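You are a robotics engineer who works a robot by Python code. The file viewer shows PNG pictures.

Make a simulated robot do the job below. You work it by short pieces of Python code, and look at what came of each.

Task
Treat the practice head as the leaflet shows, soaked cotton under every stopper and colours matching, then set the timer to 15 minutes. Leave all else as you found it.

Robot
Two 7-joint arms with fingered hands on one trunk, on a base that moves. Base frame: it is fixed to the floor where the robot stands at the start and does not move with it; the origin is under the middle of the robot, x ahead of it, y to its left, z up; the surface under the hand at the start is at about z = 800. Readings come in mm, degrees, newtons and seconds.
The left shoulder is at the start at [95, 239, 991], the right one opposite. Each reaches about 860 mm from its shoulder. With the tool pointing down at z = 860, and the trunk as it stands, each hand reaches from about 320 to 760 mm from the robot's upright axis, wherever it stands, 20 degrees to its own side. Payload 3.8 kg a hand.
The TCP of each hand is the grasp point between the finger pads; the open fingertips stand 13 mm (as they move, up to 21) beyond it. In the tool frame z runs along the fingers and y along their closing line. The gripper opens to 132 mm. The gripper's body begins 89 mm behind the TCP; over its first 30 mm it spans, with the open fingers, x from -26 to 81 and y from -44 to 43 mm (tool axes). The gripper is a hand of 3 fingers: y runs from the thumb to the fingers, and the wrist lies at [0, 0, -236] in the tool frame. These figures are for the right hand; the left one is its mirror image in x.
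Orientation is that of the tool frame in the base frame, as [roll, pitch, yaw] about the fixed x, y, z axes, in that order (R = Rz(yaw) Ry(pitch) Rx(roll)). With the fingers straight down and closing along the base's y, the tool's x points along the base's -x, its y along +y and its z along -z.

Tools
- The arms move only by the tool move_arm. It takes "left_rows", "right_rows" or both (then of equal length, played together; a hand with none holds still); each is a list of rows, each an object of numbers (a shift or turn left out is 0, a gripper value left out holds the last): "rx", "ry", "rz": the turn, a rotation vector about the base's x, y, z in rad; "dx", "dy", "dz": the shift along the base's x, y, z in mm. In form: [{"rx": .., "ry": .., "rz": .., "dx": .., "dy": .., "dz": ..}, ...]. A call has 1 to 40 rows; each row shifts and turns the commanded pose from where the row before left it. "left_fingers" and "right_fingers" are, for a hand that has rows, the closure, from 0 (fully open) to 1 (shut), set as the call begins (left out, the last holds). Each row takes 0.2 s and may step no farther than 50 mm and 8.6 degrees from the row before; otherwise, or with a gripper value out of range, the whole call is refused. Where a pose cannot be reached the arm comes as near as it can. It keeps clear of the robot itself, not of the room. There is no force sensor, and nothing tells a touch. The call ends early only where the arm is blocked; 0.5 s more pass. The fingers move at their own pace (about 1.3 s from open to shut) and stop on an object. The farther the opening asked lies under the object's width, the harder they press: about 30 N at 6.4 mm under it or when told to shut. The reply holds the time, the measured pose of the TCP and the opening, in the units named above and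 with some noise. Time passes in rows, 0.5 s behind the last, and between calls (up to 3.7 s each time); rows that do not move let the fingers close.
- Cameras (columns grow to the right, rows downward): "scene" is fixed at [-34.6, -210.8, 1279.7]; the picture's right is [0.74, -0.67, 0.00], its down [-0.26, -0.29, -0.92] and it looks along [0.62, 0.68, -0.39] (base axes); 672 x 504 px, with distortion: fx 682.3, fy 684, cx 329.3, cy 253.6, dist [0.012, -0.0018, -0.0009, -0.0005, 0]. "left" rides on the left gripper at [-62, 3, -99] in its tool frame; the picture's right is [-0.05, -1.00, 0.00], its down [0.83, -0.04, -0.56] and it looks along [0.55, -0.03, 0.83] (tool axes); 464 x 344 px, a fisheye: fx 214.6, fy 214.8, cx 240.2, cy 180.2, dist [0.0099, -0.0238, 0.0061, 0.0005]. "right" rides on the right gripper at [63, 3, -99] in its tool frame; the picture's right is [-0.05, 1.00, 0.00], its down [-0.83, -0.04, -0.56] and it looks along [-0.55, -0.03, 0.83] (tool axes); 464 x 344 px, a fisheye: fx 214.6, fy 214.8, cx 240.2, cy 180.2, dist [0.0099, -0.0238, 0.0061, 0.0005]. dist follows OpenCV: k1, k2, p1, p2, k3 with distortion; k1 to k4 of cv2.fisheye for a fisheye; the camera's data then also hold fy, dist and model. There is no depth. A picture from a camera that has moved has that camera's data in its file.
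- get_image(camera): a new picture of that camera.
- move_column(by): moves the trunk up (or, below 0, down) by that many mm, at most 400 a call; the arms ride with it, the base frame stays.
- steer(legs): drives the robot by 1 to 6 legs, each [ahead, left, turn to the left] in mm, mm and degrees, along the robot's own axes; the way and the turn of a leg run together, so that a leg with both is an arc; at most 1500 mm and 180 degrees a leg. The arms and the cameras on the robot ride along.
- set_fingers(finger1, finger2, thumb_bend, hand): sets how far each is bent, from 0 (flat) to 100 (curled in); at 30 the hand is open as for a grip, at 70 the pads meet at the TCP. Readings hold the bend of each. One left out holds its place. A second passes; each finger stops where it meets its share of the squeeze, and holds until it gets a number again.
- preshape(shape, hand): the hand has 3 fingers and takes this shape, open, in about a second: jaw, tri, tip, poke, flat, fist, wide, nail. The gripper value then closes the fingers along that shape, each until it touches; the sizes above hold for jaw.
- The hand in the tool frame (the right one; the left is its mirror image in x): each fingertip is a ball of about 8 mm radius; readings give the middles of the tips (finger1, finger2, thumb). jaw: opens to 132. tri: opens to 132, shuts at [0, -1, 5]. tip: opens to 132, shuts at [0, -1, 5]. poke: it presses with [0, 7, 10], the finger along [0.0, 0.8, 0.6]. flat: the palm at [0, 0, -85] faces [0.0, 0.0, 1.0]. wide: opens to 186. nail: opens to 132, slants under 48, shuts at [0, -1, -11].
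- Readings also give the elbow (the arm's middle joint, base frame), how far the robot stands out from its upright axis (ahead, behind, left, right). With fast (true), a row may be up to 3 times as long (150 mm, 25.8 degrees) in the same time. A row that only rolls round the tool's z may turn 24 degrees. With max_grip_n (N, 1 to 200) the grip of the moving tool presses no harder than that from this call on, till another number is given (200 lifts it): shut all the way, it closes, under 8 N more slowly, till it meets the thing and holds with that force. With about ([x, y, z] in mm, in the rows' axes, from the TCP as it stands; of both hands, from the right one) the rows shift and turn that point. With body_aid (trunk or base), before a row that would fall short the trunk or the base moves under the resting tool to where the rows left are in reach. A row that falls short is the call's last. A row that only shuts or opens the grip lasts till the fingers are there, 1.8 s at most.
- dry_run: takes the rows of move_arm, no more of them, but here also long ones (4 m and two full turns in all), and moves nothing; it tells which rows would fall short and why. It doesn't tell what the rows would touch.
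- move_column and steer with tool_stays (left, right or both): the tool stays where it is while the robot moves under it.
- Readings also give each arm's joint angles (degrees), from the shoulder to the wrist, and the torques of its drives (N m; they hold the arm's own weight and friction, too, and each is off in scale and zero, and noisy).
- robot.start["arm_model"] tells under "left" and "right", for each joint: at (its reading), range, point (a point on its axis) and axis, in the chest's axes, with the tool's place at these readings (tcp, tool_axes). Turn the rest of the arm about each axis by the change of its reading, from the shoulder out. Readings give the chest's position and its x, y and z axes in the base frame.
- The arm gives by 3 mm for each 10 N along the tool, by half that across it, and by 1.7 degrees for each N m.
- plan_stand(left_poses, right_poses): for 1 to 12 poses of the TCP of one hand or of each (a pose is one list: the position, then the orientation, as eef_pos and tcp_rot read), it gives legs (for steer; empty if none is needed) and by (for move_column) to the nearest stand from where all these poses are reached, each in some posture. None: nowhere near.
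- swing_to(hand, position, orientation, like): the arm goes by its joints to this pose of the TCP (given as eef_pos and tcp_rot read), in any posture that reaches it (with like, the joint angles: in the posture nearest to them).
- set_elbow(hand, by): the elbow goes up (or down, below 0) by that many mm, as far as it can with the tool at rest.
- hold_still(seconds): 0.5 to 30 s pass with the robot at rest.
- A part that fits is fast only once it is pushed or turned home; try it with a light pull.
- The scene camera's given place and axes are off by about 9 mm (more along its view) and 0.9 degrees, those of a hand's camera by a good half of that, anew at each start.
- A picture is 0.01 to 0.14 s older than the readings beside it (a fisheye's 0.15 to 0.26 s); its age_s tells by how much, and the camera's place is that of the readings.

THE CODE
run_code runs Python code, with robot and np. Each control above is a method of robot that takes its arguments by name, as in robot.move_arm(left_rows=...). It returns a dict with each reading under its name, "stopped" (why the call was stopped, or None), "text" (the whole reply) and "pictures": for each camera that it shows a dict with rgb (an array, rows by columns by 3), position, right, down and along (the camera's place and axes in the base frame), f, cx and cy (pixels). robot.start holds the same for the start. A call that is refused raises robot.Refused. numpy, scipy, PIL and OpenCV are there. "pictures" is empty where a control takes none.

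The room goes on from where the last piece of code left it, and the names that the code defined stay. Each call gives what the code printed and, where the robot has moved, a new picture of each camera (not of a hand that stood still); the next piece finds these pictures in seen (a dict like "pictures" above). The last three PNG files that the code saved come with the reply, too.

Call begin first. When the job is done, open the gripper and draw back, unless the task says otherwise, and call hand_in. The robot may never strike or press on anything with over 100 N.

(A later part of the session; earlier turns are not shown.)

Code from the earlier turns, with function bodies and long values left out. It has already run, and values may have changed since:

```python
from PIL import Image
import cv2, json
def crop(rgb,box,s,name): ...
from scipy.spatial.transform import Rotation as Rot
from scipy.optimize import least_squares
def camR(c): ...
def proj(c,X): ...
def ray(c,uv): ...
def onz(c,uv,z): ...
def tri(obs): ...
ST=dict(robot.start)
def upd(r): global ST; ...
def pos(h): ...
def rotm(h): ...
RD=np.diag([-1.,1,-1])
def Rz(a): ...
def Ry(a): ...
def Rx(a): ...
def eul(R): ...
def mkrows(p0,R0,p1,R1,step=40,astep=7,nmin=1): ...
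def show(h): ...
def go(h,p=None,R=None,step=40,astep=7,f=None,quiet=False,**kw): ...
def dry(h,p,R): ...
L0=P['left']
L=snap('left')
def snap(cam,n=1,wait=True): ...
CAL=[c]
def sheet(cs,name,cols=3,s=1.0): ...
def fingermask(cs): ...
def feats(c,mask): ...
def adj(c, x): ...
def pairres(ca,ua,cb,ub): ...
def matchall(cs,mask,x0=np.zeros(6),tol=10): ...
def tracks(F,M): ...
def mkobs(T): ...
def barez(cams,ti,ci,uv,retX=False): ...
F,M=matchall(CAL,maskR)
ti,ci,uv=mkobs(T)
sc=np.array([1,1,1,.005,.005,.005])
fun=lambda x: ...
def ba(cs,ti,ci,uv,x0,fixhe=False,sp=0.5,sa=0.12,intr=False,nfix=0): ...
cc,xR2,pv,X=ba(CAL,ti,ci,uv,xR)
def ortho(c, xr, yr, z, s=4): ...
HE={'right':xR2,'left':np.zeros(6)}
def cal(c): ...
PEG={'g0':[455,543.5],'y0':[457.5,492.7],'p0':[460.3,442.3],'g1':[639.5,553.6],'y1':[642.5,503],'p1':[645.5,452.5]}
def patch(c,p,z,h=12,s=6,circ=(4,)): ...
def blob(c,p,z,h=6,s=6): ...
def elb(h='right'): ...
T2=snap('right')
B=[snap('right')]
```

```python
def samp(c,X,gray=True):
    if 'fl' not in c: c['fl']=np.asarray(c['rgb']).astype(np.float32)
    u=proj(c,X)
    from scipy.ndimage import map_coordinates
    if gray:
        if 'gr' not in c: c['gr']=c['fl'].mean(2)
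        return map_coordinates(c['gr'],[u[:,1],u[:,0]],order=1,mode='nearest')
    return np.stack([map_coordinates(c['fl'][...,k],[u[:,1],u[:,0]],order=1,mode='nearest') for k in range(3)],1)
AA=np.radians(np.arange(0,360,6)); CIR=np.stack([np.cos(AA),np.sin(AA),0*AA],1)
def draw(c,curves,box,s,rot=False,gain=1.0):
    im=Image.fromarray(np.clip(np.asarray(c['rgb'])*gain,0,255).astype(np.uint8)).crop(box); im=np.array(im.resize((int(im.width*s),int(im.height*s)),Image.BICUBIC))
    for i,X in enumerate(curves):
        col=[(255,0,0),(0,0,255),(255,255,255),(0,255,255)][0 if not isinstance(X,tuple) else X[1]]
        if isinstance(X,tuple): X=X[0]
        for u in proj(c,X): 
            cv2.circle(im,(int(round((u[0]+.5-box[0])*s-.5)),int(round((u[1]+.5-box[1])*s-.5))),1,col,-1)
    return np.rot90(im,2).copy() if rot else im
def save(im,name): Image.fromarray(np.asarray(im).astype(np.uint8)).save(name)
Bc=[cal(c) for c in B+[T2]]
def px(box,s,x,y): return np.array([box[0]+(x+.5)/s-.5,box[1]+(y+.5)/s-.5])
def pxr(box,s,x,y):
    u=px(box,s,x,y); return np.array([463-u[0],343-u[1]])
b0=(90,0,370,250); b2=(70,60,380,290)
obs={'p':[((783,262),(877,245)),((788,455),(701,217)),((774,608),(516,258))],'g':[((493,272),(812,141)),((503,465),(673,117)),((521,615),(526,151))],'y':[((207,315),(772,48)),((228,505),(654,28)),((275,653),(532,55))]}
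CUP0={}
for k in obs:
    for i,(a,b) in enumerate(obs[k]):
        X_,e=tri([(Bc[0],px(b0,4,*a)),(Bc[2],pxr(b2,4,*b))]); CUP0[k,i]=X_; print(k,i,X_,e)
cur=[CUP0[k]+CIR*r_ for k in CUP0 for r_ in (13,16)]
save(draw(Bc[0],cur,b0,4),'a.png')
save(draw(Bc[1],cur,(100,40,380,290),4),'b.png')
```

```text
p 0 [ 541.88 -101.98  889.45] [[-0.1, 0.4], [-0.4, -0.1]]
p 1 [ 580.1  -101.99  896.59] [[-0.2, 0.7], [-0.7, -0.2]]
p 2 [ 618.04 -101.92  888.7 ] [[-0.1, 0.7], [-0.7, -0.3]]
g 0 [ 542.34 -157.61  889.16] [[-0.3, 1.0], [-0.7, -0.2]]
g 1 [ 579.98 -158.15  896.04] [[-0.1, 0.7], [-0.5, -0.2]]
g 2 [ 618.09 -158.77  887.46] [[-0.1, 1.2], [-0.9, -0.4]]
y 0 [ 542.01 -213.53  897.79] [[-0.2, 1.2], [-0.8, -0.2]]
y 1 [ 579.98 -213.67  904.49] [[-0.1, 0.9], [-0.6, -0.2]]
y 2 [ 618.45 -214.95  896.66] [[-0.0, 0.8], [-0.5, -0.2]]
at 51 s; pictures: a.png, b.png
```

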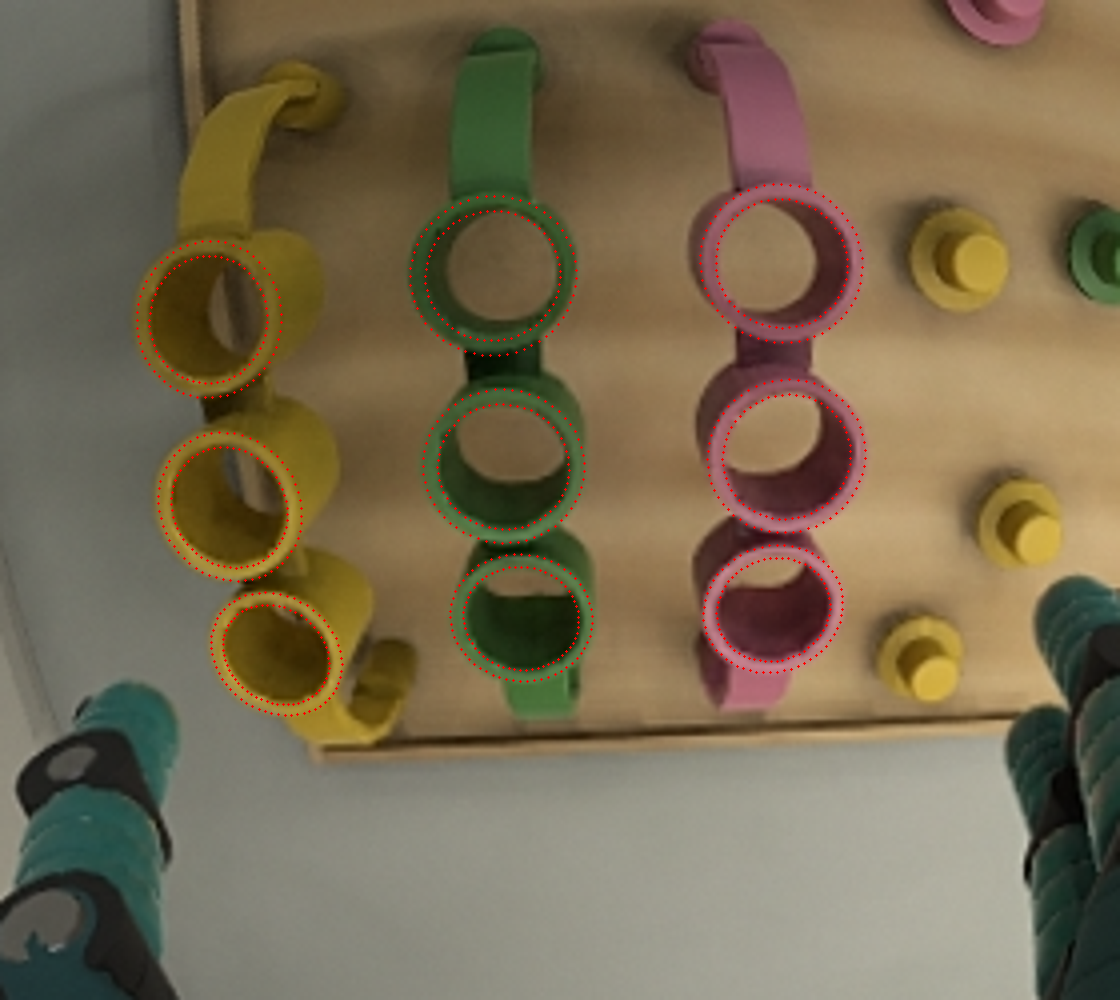

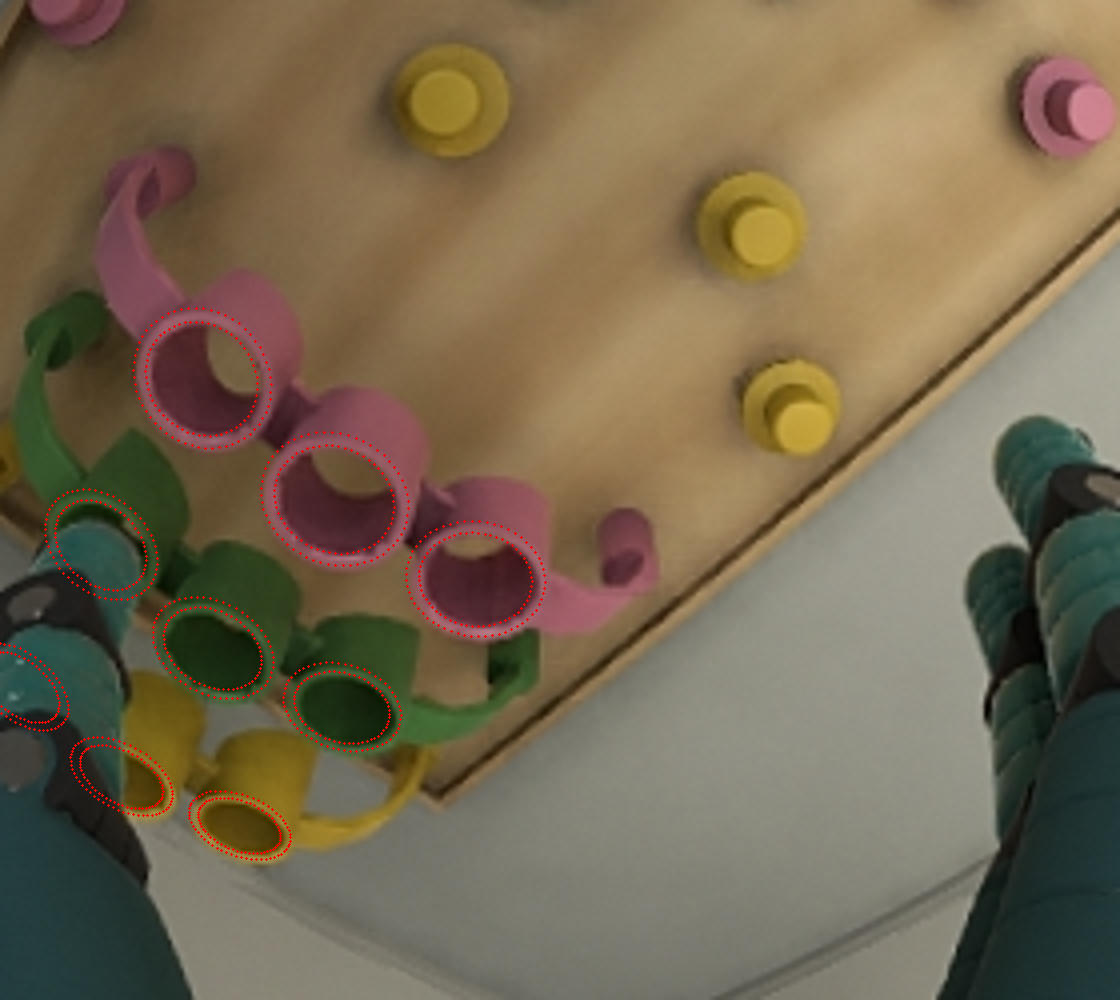

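```python
def raycyl(c,uv,C,rad,far=False):
    r=ray(c,uv)[0]; o=c['position']; d=o[:2]-C[:2]; a=r[:2]@r[:2]; b=2*d@r[:2]; cq=d@d-rad**2
    D=b*b-4*a*cq
    if D<0: return None
    t=(-b+(1 if far else -1)*np.sqrt(D))/(2*a); X=o+t*r
    return round(float(np.degrees(np.arctan2(X[1]-C[1],X[0]-C[0]))),0), round(float(X[2]-C[2]),1)
b1=(100,40,380,290)
print('pink mid from +y',[raycyl(Bc[2],pxr(b2,4,*u),CUP0['p',1],16) for u in [(640,349),(700,360),(760,352)]])
print('pink mid top view outer',[raycyl(Bc[0],px(b0,4,*u),CUP0['p',1],16) for u in [(697,420),(715,380),(745,366)]])
print('pink mid top view inner',[raycyl(Bc[0],px(b0,4,*u),CUP0['p',1],13,True) for u in [(735,466),(770,473),(805,455),(820,420)]])
print('green mid top view inner',[raycyl(Bc[0],px(b0,4,*u),CUP0['g',1],13,True) for u in [(457,445),(475,470),(515,481),(550,472),(564,455)]])
print('green mid 45 outer',[raycyl(Bc[1],px(b1,4,*u),CUP0['g',1],16) for u in [(215,545),(245,543),(280,560),(297,590)]])
print('pink mid 45 outer',[raycyl(Bc[1],px(b1,4,*u),CUP0['p',1],16) for u in [(330,391),(365,388),(400,400),(425,435)]])
def unroll(c,C,rad,far):
    a=np.radians(np.arange(0,360,1.)); z=np.arange(3,-50,-.25)
    A,Z=np.meshgrid(a,z); X=np.stack([C[0]+rad*np.cos(A),C[1]+rad*np.sin(A),C[2]+Z],-1).reshape(-1,3)
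    im=samp(c,X,False).reshape(len(z),len(a),3)*1.3
    vis=((c['position'][:2]-X[:,:2])*(X[:,:2]-C[:2])).sum(1)>0
    im[(vis==far).reshape(A.shape)]=0
    im[12::40,::4]=255; im[::4,::90]=255
    return np.clip(im,0,255)
cs=[Bc[0],Bc[1],Bc[2],Bc[3]]
sheet([unroll(c,CUP0[k,1],16,False) for k in 'pgy' for c in cs]+[unroll(c,CUP0[k,1],13,True) for k in 'pgy' for c in cs],'a.png',cols=4)
```

```text
pink mid from +y [(32.0, -26.3), (83.0, -24.0), (137.0, -26.4)]
pink mid top view outer [(-101.0, -20.8), (-135.0, -23.7), (-160.0, -19.7)]
pink mid top view inner [(-25.0, -33.7), (11.0, -30.6), (53.0, -28.7), (96.0, -25.7)]
green mid top view inner [(-86.0, -24.7), (-51.0, -28.1), (-7.0, -32.2), (33.0, -31.2), (53.0, -34.0)]
green mid 45 outer [(145.0, -23.3), (116.0, -24.7), (79.0, -25.7), (43.0, -25.6)]
pink mid 45 outer [(149.0, -23.7), (119.0, -24.3), (89.0, -26.4), (49.0, -28.2)]
at 51 s; pictures: a.png
```

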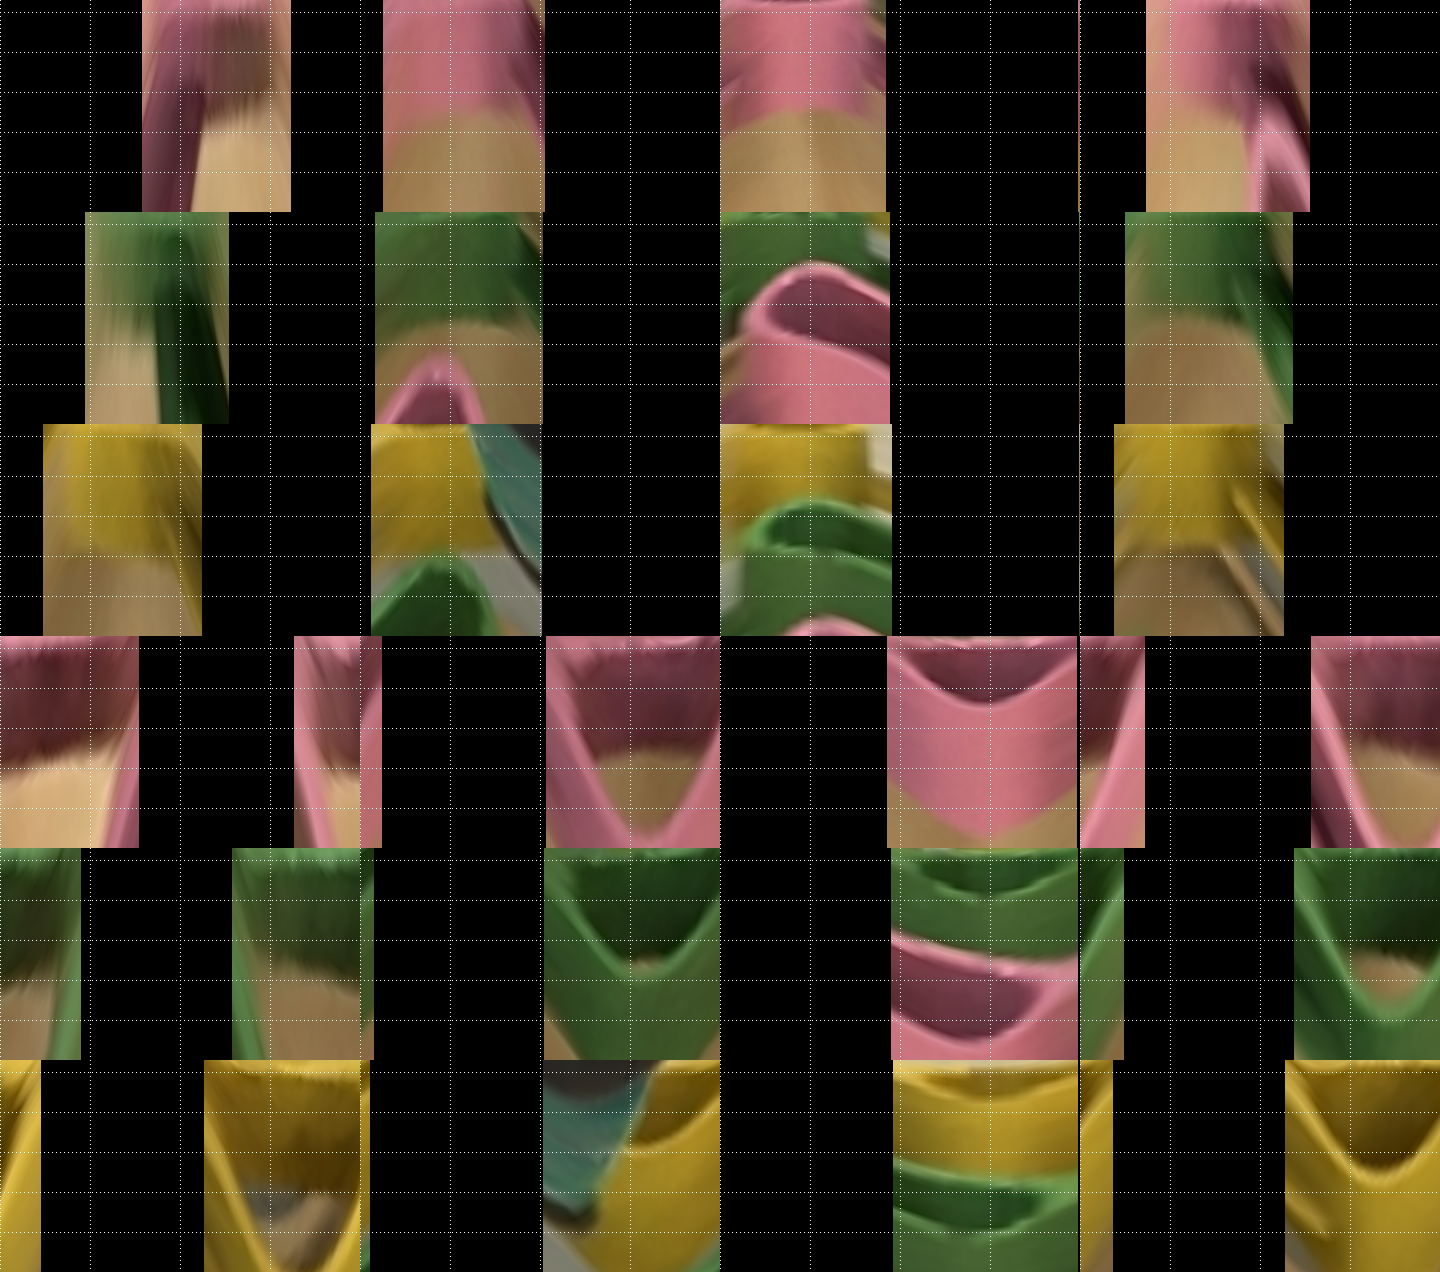

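```python
go('right',[590,-40,970],Rz(-60)@RD,quiet=True)
go('right',[580,20,980],RD)
def grip(h,f,n=1,**kw):
    r=upd(robot.move_arm(**{h+'_rows':[dict(dx=0)]*n,h+'_fingers':f},**kw)); print('w',ST[h+'_gripper_width'],'tips',ST[h+'_fingertips'],'bend',ST[h+'_bend']); return r
def toolcam(c):
    d=cal(c); R=c['R']; d=dict(d); d['position']=R.T@(d['position']-c['tcp'])
    for k in ('right','down','along'): d[k]=R.T@d[k]
    return d
def profile(c,x=0,s=5):
    d=toolcam(c); ys=np.arange(-70,70,1/s); zs=np.arange(-80,25,1/s); Y,Z=np.meshgrid(ys,zs)
    im=np.clip(samp(d,np.stack([np.full(Y.size,x),Y.ravel(),Z.ravel()],1),False).reshape(*Y.shape,3)*1.6,0,255)
    im[::10*s,::3]=255; im[::3,::10*s]=255; im[80*s,:]=(255,0,0); im[:,70*s]=(255,0,0)
    return im
ims=[]
for f in (0.7,0.85):
    grip('right',f); c=snap('right'); ims.append(profile(c))
upd(robot.preshape(shape='tip',hand='right')); grip('right',0.8); c=snap('right'); ims.append(profile(c))
upd(robot.preshape(shape='tri',hand='right')); grip('right',0.8); c=snap('right'); ims.append(profile(c))
sheet(ims,'a.png',cols=2)
```

```text
right pos [580.9  19.6 980.2] rot [-179.6   -0.1  179.8] w 131.9 q [105.7  81.2 -73.1 103.5 102.4 -92.  -43.1] t 54.9
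w 38.6 tips [[11.5, 26.6, 4.5], [-12.4, 26.4, 4.8], [-0.2, -27.9, 3.6]] bend [59.0, 59.0, 58.0]
w 17.0 tips [[11.5, 16.5, 5.0], [-12.3, 15.5, 5.6], [-0.6, -15.7, 4.2]] bend [65.0, 65.0, 65.0]
w 25.1 tips [[12.0, 15.7, 3.6], [-11.8, 16.2, 4.2], [-0.1, -17.1, 2.1]] bend [66.0, 66.0, 63.0]
w 24.6 tips [[11.7, 19.6, 5.3], [-12.0, 20.3, 5.5], [0.5, -21.6, 4.3]] bend [63.0, 63.0, 62.0]
at 68 s; pictures: scene, right, a.png
```

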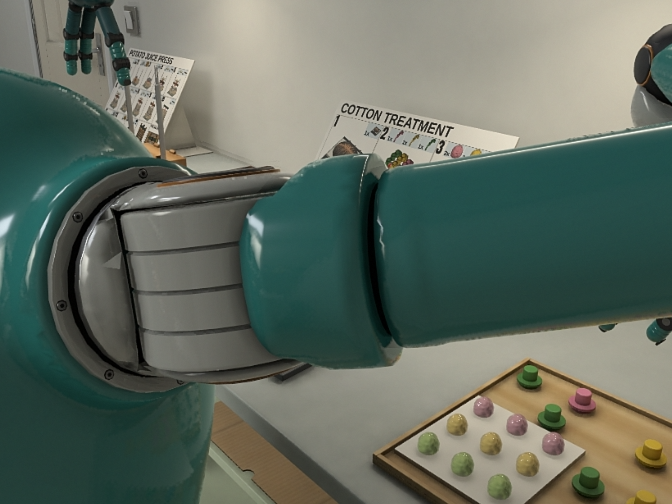

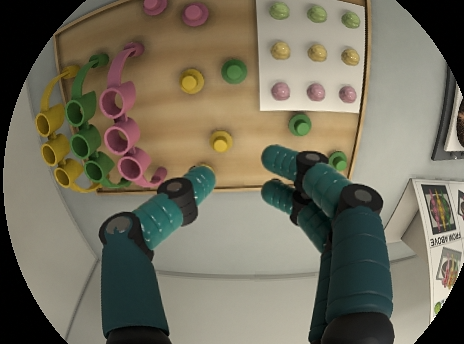

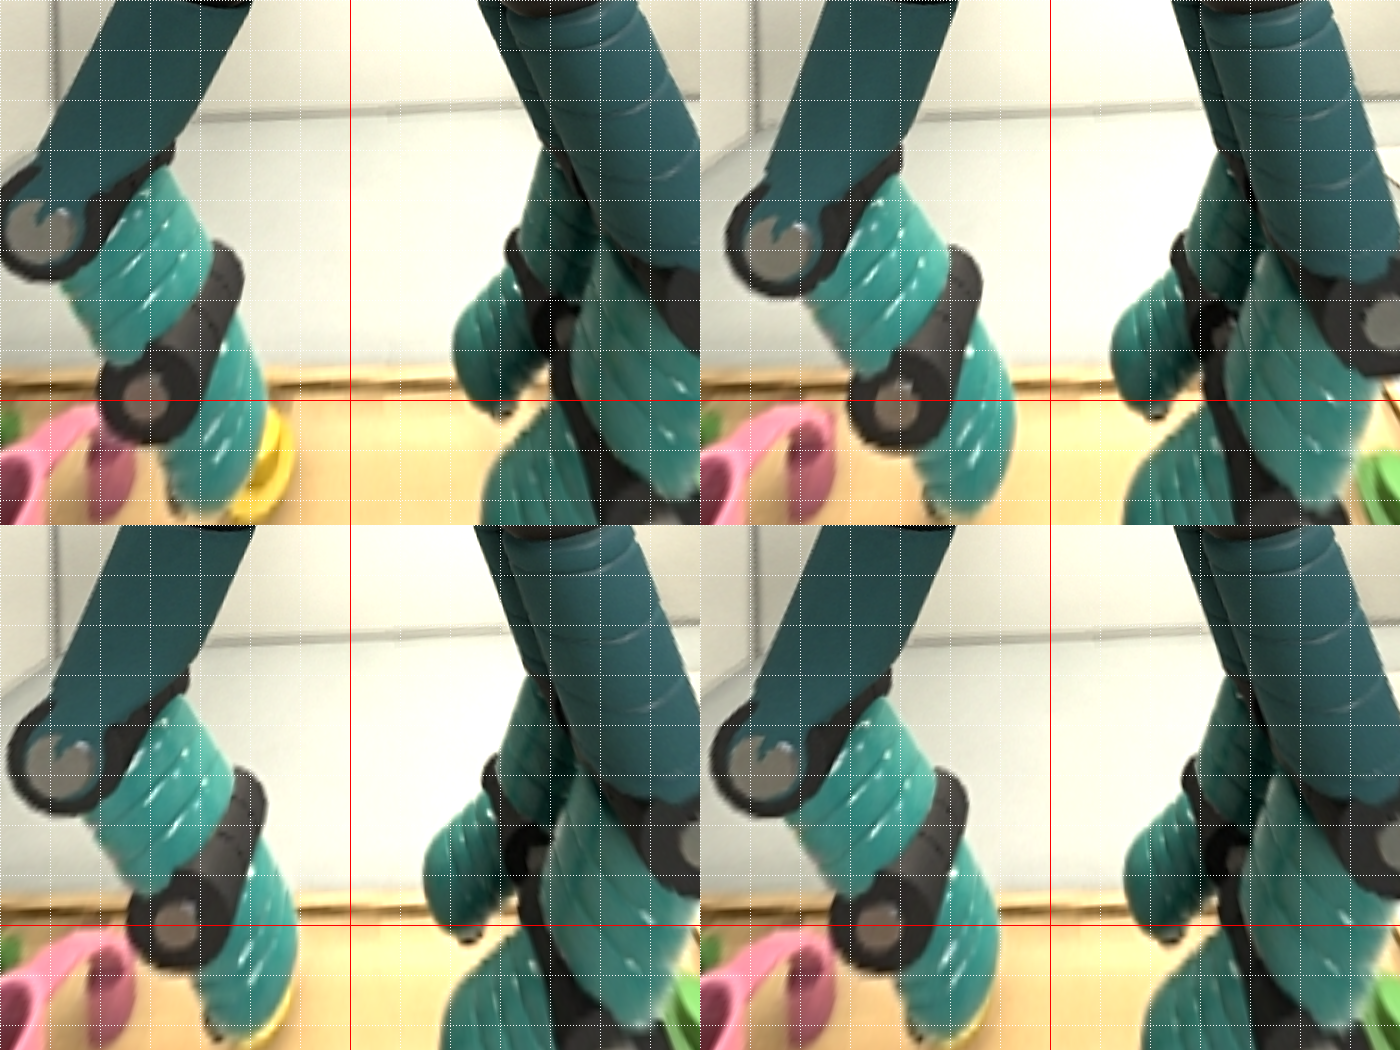

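```python
upd(robot.preshape(shape='jaw',hand='right'))
def goto(h,p,R,tol=0.4,**kw):
    r=go(h,p,R,quiet=True,**kw)
    for i in range(3):
        if r.get('stopped'): break
        e=np.linalg.norm(pos(h)-p); ea=np.degrees(np.linalg.norm(Rot.from_matrix(rotm(h)@R.T).as_rotvec()))
        if e<tol and ea<0.2: break
        if e>8 or ea>4: print('far off',e,ea); break
        r=go(h,p,R,quiet=True)
    show(h); return r
R180=Rz(-180)@RD
go('right',[580,-50,980],Rz(-90)@RD)
goto('right',[580,-101,950],R180); elb()
G0=snap('right')
grip('right',0.69)
goto('right',[580,-101,920],R180)
G1=snap('right')
bx=(110,20,390,270)
sheet([draw(cal(G0),cur,bx,3),draw(cal(G1),cur,bx,3)],'a.png',cols=2)
```

```text
right pos [581.1 -50.4 979.9] rot [179.8   0.   89.7] w 132.0 q [104.   88.5 -75.8  99.5 103.  -89.9  35.1] t 71.7
right pos [ 580.8 -100.6  949.3] rot [-180.     0.     0.1] w 132.0 q [100.8  92.  -79.3  96.  102.6 -85.3 116.3] t 76.1
elbow [303.5, -207.7, 1204.9] right-most y -279.2
w 41.8 tips [[11.4, 27.2, 5.1], [-12.0, 27.3, 4.6], [0.1, -29.6, 4.0]] bend [59.0, 59.0, 57.0]
right pos [ 580.8 -100.3  920.3] rot [-179.9    0.     0.1] w 41.7 q [ 97.5  91.4 -79.9  96.7 101.2 -81.5 116.7] t 80.9
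at 81 s; pictures: scene, right, a.png
```

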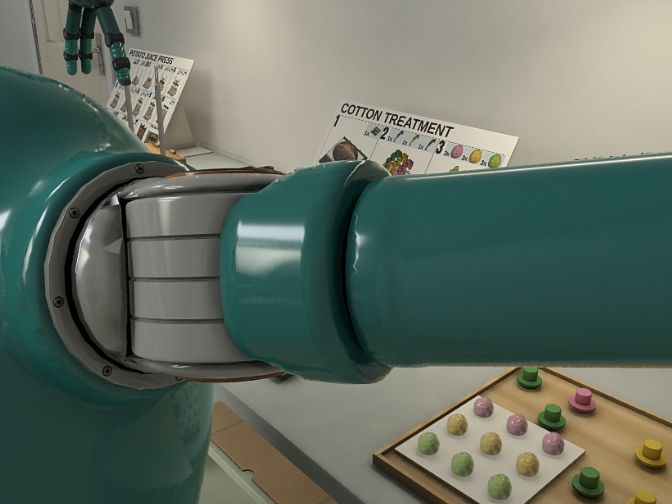

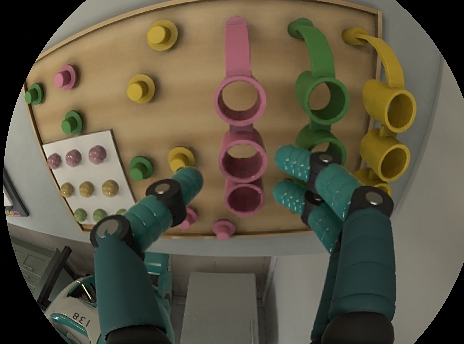

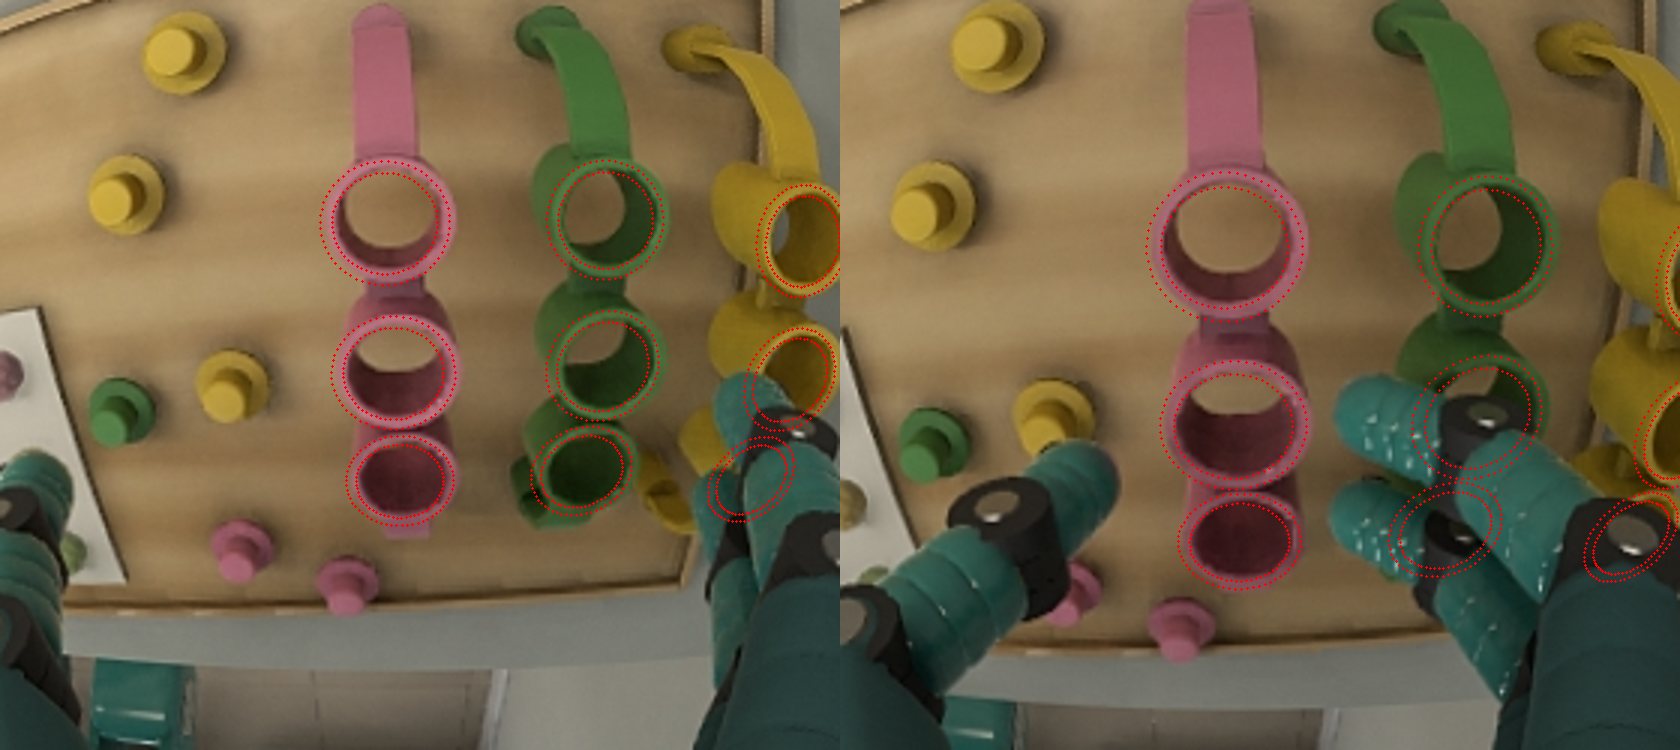

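```python
RL=Rx(-30)@Rz(90)@RD
CL=[]
go('left',[500,680,1050],Rz(60)@RD)
for p,R in [([540,560,980],Rz(60)@RD),([520,520,970],Rz(120)@RD),([490,520,960],Rz(170)@RD),([550,560,950],Rx(-10)@Rz(90)@RD),([500,640,930],Rx(-25)@Rz(110)@RD),([545,680,880],RL)]:
    r=go('left',p,R)
    if r['stopped']: break
    CL.append(snap('left'))
sheet(CL,'a.png')
```

```text
left pos [ 498.4  681.2 1051.6] rot [ 179.8   -0.2 -119.5] w 131.8 q [  9.7 135.4  11.2 106.4 -48.   76.2  -6.5] t 83.7
left pos [541.7 559.6 978.9] rot [-179.7    0.3 -120.2] w 131.8 q [-24.9 145.8  43.7 105.3 -53.6  65.2  11.6] t 85.0
left pos [519.3 522.3 971.5] rot [180.    0.  -59.8] w 131.8 q [-31.5 145.3  55.1 110.2 -59.   67.2  82.6] t 87.7
left pos [489.8 518.3 959.1] rot [179.6   0.   -9.8] w 131.8 q [-28.1 143.5  52.2 117.6 -60.2  64.1 136.8] t 90.2
left pos [550.4 560.3 950.7] rot [179.8  -9.8 -90.1] w 131.8 q [-46.  137.1  63.3 102.3 -58.8  65.5  38.8] t 93.5
left pos [499.  638.3 928.9] rot [171.2 -23.7 -68.2] w 131.8 q [-49.8 116.8  58.3 105.8 -49.3  61.4  35.9] t 95.2
left pos [546.3 682.8 878.4] rot [179.8 -30.3 -89.5] w 131.8 q [-57.5 128.9  47.3  84.6 -26.8  58.3 -10.9] t 96.7
at 97 s; pictures: scene, left, a.png
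```

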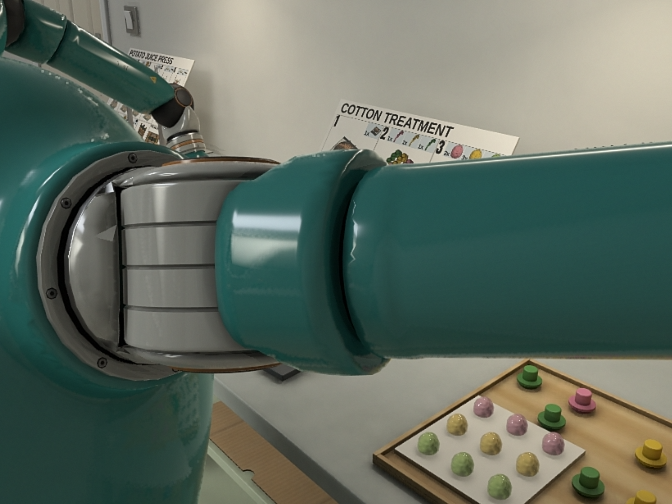

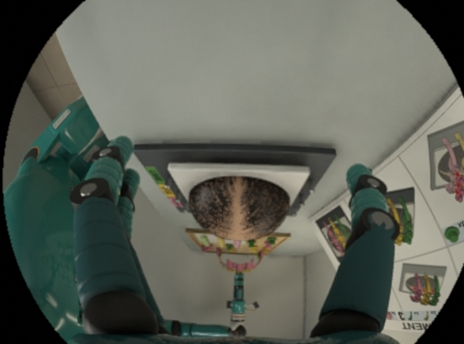

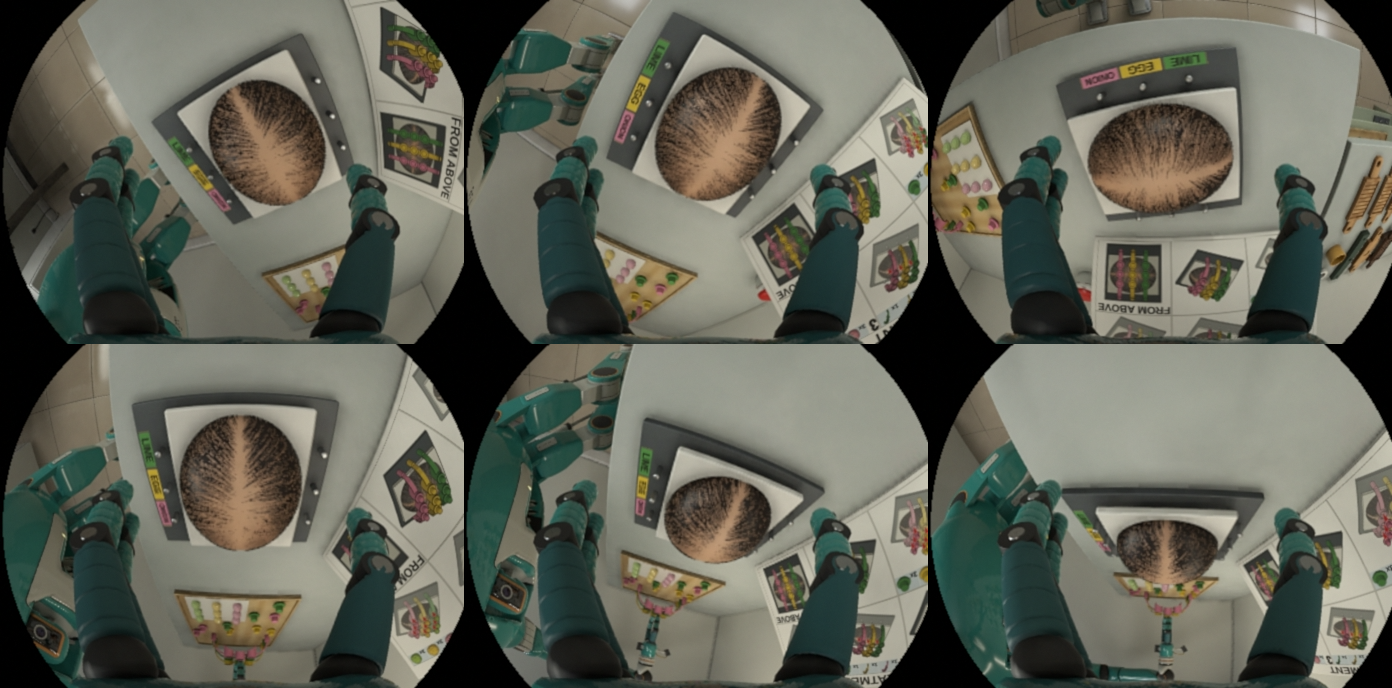

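```python
PEG={'g0':[454.8,543.4],'y0':[457.7,493.1],'p0':[460.5,442.8],'g1':[641.0,553.9],'y1':[644.1,503.5],'p1':[646.9,453.1]}
maskL=fingermask(CL+[L,L0])
FL,ML=matchall(CL,maskL); TL=tracks(FL,ML); tiL,ciL,uvL=mkobs(TL); print(len(TL),np.bincount(ciL))
ccL,xL,pvL,XL=ba(CL,tiL,ciL,uvL,np.zeros(6))
HE['left']=xL
for k in PEG:
    vs=[0,1,2,3] if k[1]=='0' else [0,1,3]
    X_,e=tri([(ccL[v],blob(ccL[v],PEG[k],828)) for v in vs]); print(k,X_,X_[:2]-PEG[k],np.abs(e).max())
pegc=[np.r_[PEG[k],828]+CIR[::4]*4 for k in PEG]
save(draw(ccL[5],pegc,(100,110,370,290),4.5,rot=True,gain=1.3),'a.png')
```

```text
143 [ 76 109  78  67  81  58]
he [-0.04  0.69  1.19] [ 0.36 -0.49 -0.13] intr [-0.  0.  0.] med 0.10789621238720315
g0 [455.29 542.18 826.48] [ 0.49 -1.22] 0.3
y0 [457.36 493.61 829.3 ] [-0.34  0.51] 1.1
p0 [459.92 444.42 829.28] [-0.58  1.62] 1.0
g1 [638.   554.23 834.15] [-3.    0.33] 1.3
y1 [642.52 504.75 831.85] [-1.58  1.25] 0.8
p1 [645.7  455.15 831.04] [-1.2   2.05] 0.8
at 97 s; pictures: a.png
```

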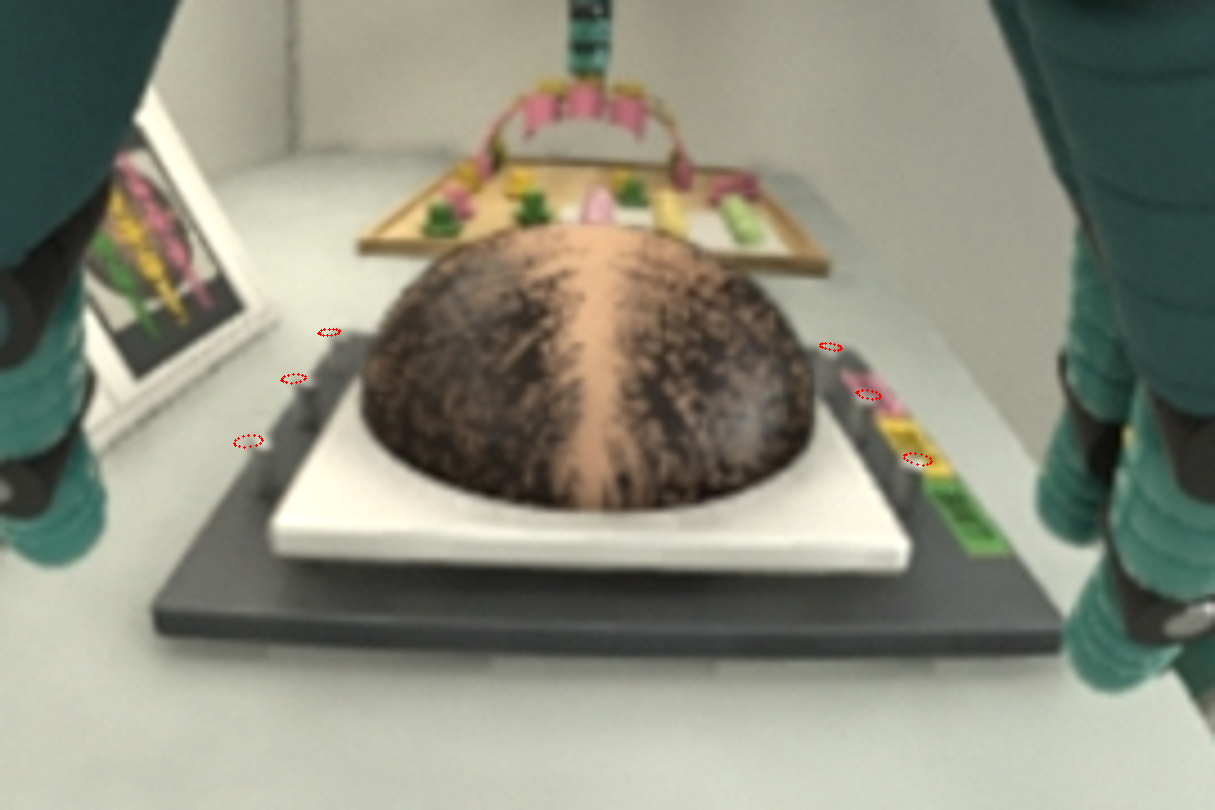

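```python
# map of 3D points with descriptors from right views
e,X=barez(cc,ti,ci,uv,True)
err=np.zeros(len(X)); np.maximum.at(err,ti,np.abs(e).max(1)); cnt=np.bincount(ti)
MX=[];MD=[]
for t,k,u in zip(ti,ci,uv):
    if err[t]<0.7 and cnt[t]>=3:
        for j in np.nonzero(np.abs(F[k][0]-u).max(1)<0.011)[0]: MX.append(X[t]); MD.append(F[k][1][j])
MX=np.array(MX);MD=np.array(MD); print(len(MX))
def mapmatch(c,mask,tol=5):
    u,d=feats(c,mask); pr=proj(cal(c),MX); out=[]
    for i in range(len(u)):
        j=np.nonzero(np.abs(pr-u[i]).max(1)<tol)[0]
        if len(j):
            dd=np.linalg.norm(MD[j]-d[i],axis=1); 
            if dd.min()<230: out.append(np.r_[MX[j[dd.argmin()]],u[i]])
    return np.array(out)
MM=[mapmatch(c,maskL) for c in CL]; print([len(m) for m in MM])
sv=np.r_[[.6]*3,[np.radians(.15)]*3]
def camsL(x): return [adj(adj(c,x[:6]*sc),x[6+6*k:12+6*k]*sv) for k,c in enumerate(CL)]
def fun(x):
    e=np.concatenate([(proj(c,m[:,:3])-m[:,3:]).ravel() for c,m in zip(camsL(x),MM)])/0.4
    return np.r_[np.sign(e)*np.sqrt(np.log1p(e*e))*0.7,x[6:]]
s=least_squares(fun,np.r_[xL/sc,np.zeros(36)])
xL=s.x[:6]*sc; HE['left']=xL; ccL=camsL(s.x); print(xL[:3],np.degrees(xL[3:])); print(s.x[6:].reshape(-1,6)*np.r_[[.6]*3,[.15]*3])
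print([round(float(np.median(abs(proj(c,m[:,:3])-m[:,3:]))),2) for c,m in zip(ccL,MM)])
sheet([draw(ccL[5],pegc,(100,110,370,290),3,rot=True,gain=1.3),draw(ccL[3],pegc,(100,40,370,220),3,rot=True,gain=1.3)],'a.png',cols=1,s=1.3)
```

```text
3042
[111, 133, 152, 109, 58, 28]
[ 0.41  1.17 -3.91] [ 0.3  -0.38 -0.44]
[[-0.66  0.41 -0.34 -0.01 -0.08  0.06]
 [ 0.4  -0.12  0.29  0.06  0.08 -0.05]
 [ 0.51  0.53  1.32  0.02  0.03  0.04]
 [ 0.08 -0.03  0.    0.01 -0.07 -0.  ]
 [-0.27 -0.32 -0.79 -0.09 -0.02  0.01]
 [-0.05 -0.46 -0.48  0.01  0.06 -0.06]]
[0.18, 0.19, 0.14, 0.27, 0.28, 0.35]
at 97 s; pictures: a.png
```

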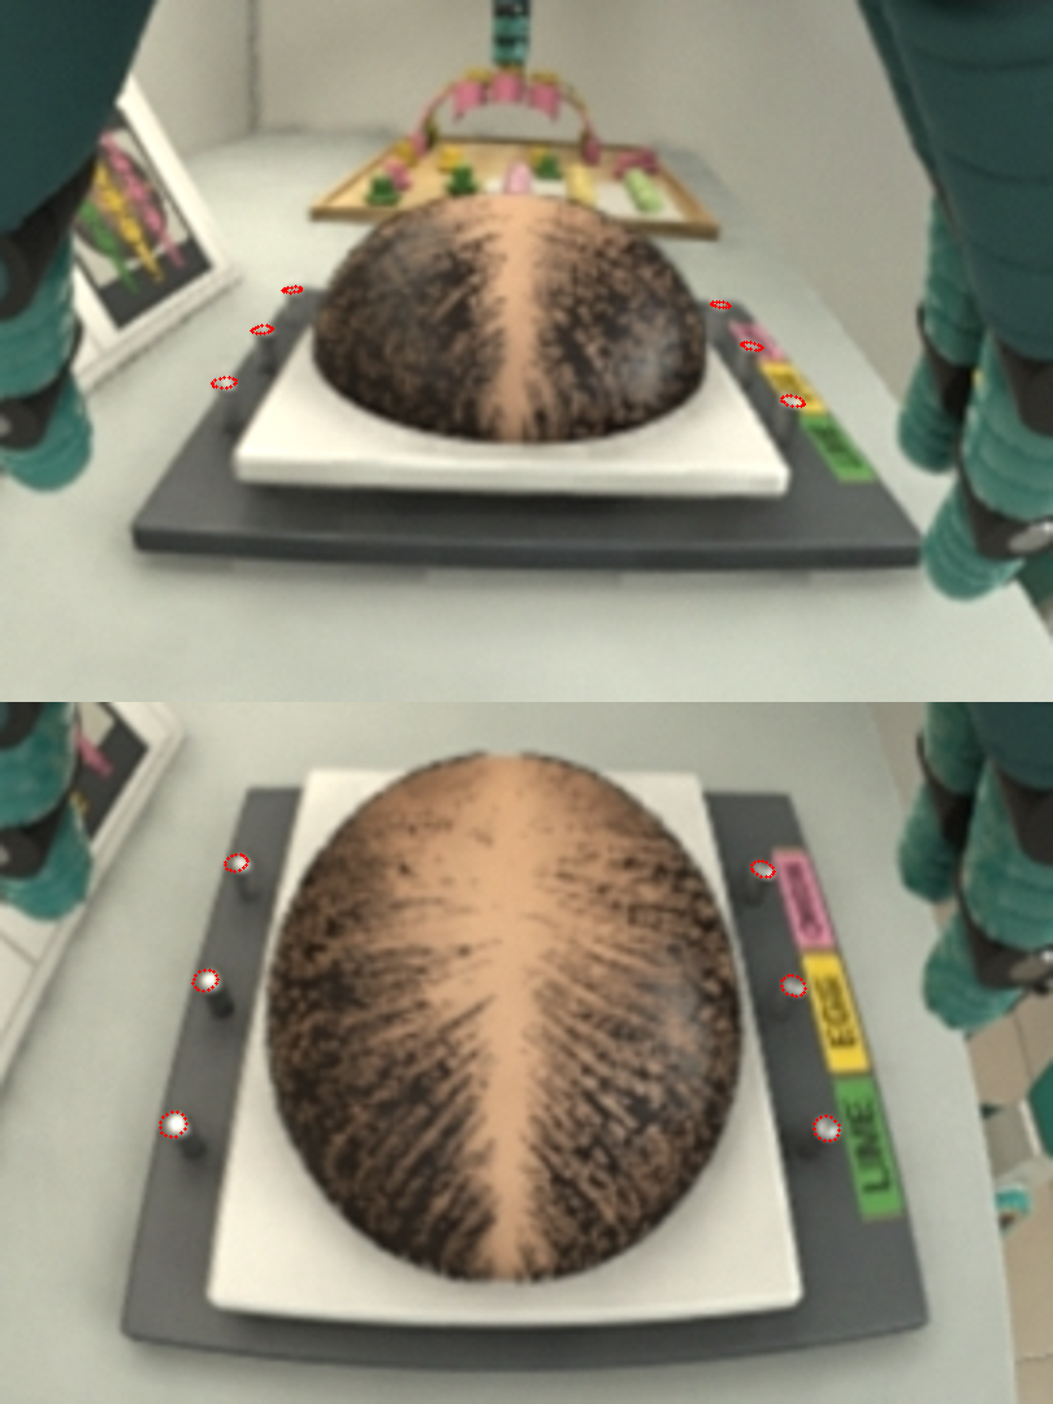

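```python
def goto(h,p,R,tol=0.6,n=2,**kw):
    r=go(h,p,R,quiet=True,**kw)
    for i in range(n):
        if r.get('stopped'): break
        e=np.linalg.norm(pos(h)-p); ea=np.degrees(np.linalg.norm(Rot.from_matrix(rotm(h)@R.T).as_rotvec()))
        if e<tol and ea<0.25: break
        if e>8 or ea>4: print('far off',e,ea); break
        r=go(h,p,R,quiet=True)
    show(h); return r
def rel(h,d,n=1,**kw):
    d=np.array(d,float)/n
    r=upd(robot.move_arm(**{h+'_rows':[dict(dx=d[0],dy=d[1],dz=d[2])]*n},**kw)); show(h); return r
goto('right',[580.2,-101.6,912],R180,step=10)
goto('right',[580.2,-101.6,892],R180,step=7,n=0)
G2=snap('right')
grip('right',1.0,max_grip_n=18)
G3=snap('right'); show('right')
sheet([draw(cal(G2),cur,bx,3),draw(cal(G3),cur,bx,3)],'a.png',cols=2)
```

```text
right pos [ 579.8 -103.4  912.1] rot [-179.9    0.    -0.4] w 41.7 q [ 94.2  91.  -77.3  96.5 100.2 -81.1 117.2] t 98.8
right pos [581.7 -99.7 891.8] rot [-179.9    0.1    0.2] w 41.7 q [ 92.2  90.  -77.8  96.7  99.  -78.6 117.4] t 99.8
w 24.4 tips [[12.4, 18.8, 4.8], [-11.5, 20.2, 4.4], [-0.4, -21.3, 4.3]] bend [64.0, 63.0, 62.0]
right pos [ 581.5 -100.   891.7] rot [-179.9    0.     0. ] w 23.8 q [ 92.2  90.  -77.9  96.7  99.  -78.6 117.4] t 102.1
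at 102 s; pictures: scene, right, a.png
```

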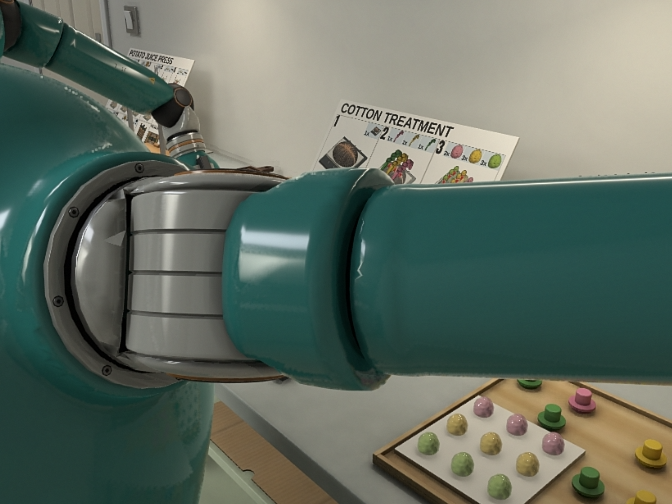

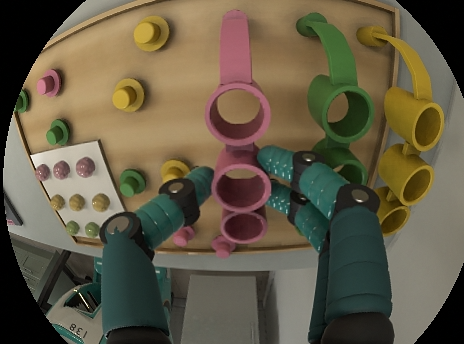

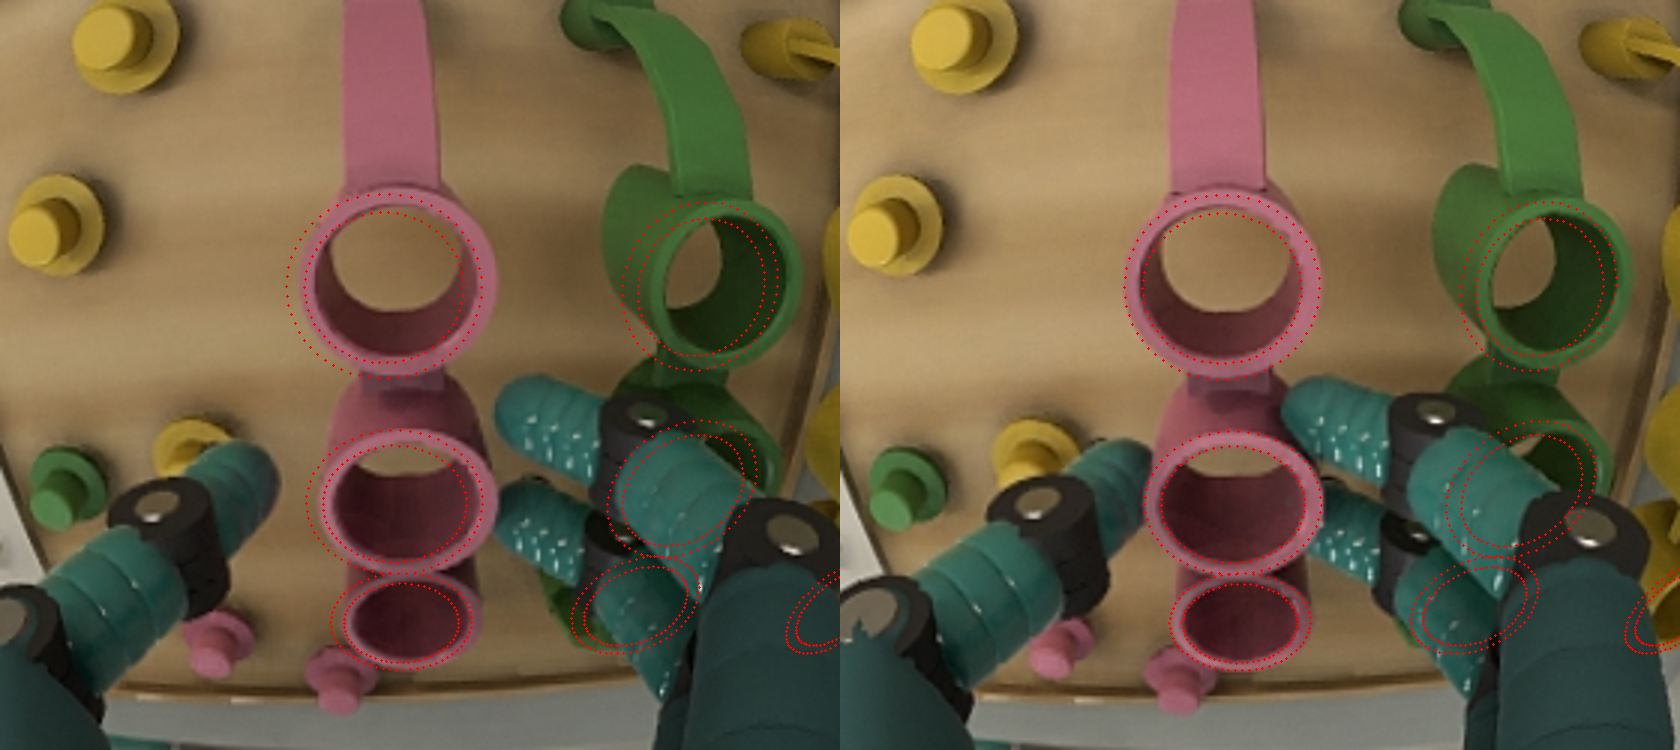

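```python
rel('right',[0,0,30],n=6)
G4=snap('right')
rel('right',[0,0,90],n=4)
G5=snap('right')
sheet([G3,G4,G5],'a.png',cols=3,s=1.2)
```

```text
right pos [580.8 -99.3 921.3] rot [-179.9    0.1    0. ] w 23.8 q [ 94.5  91.  -75.9  96.6 100.4 -82.6 117. ] t 103.7
right pos [ 580.9 -100.2 1011.7] rot [-179.8    0.1   -0.1] w 23.9 q [102.   91.7 -70.3  92.9 103.7 -95.8 116.1] t 105.5
at 106 s; pictures: scene, right, a.png
```

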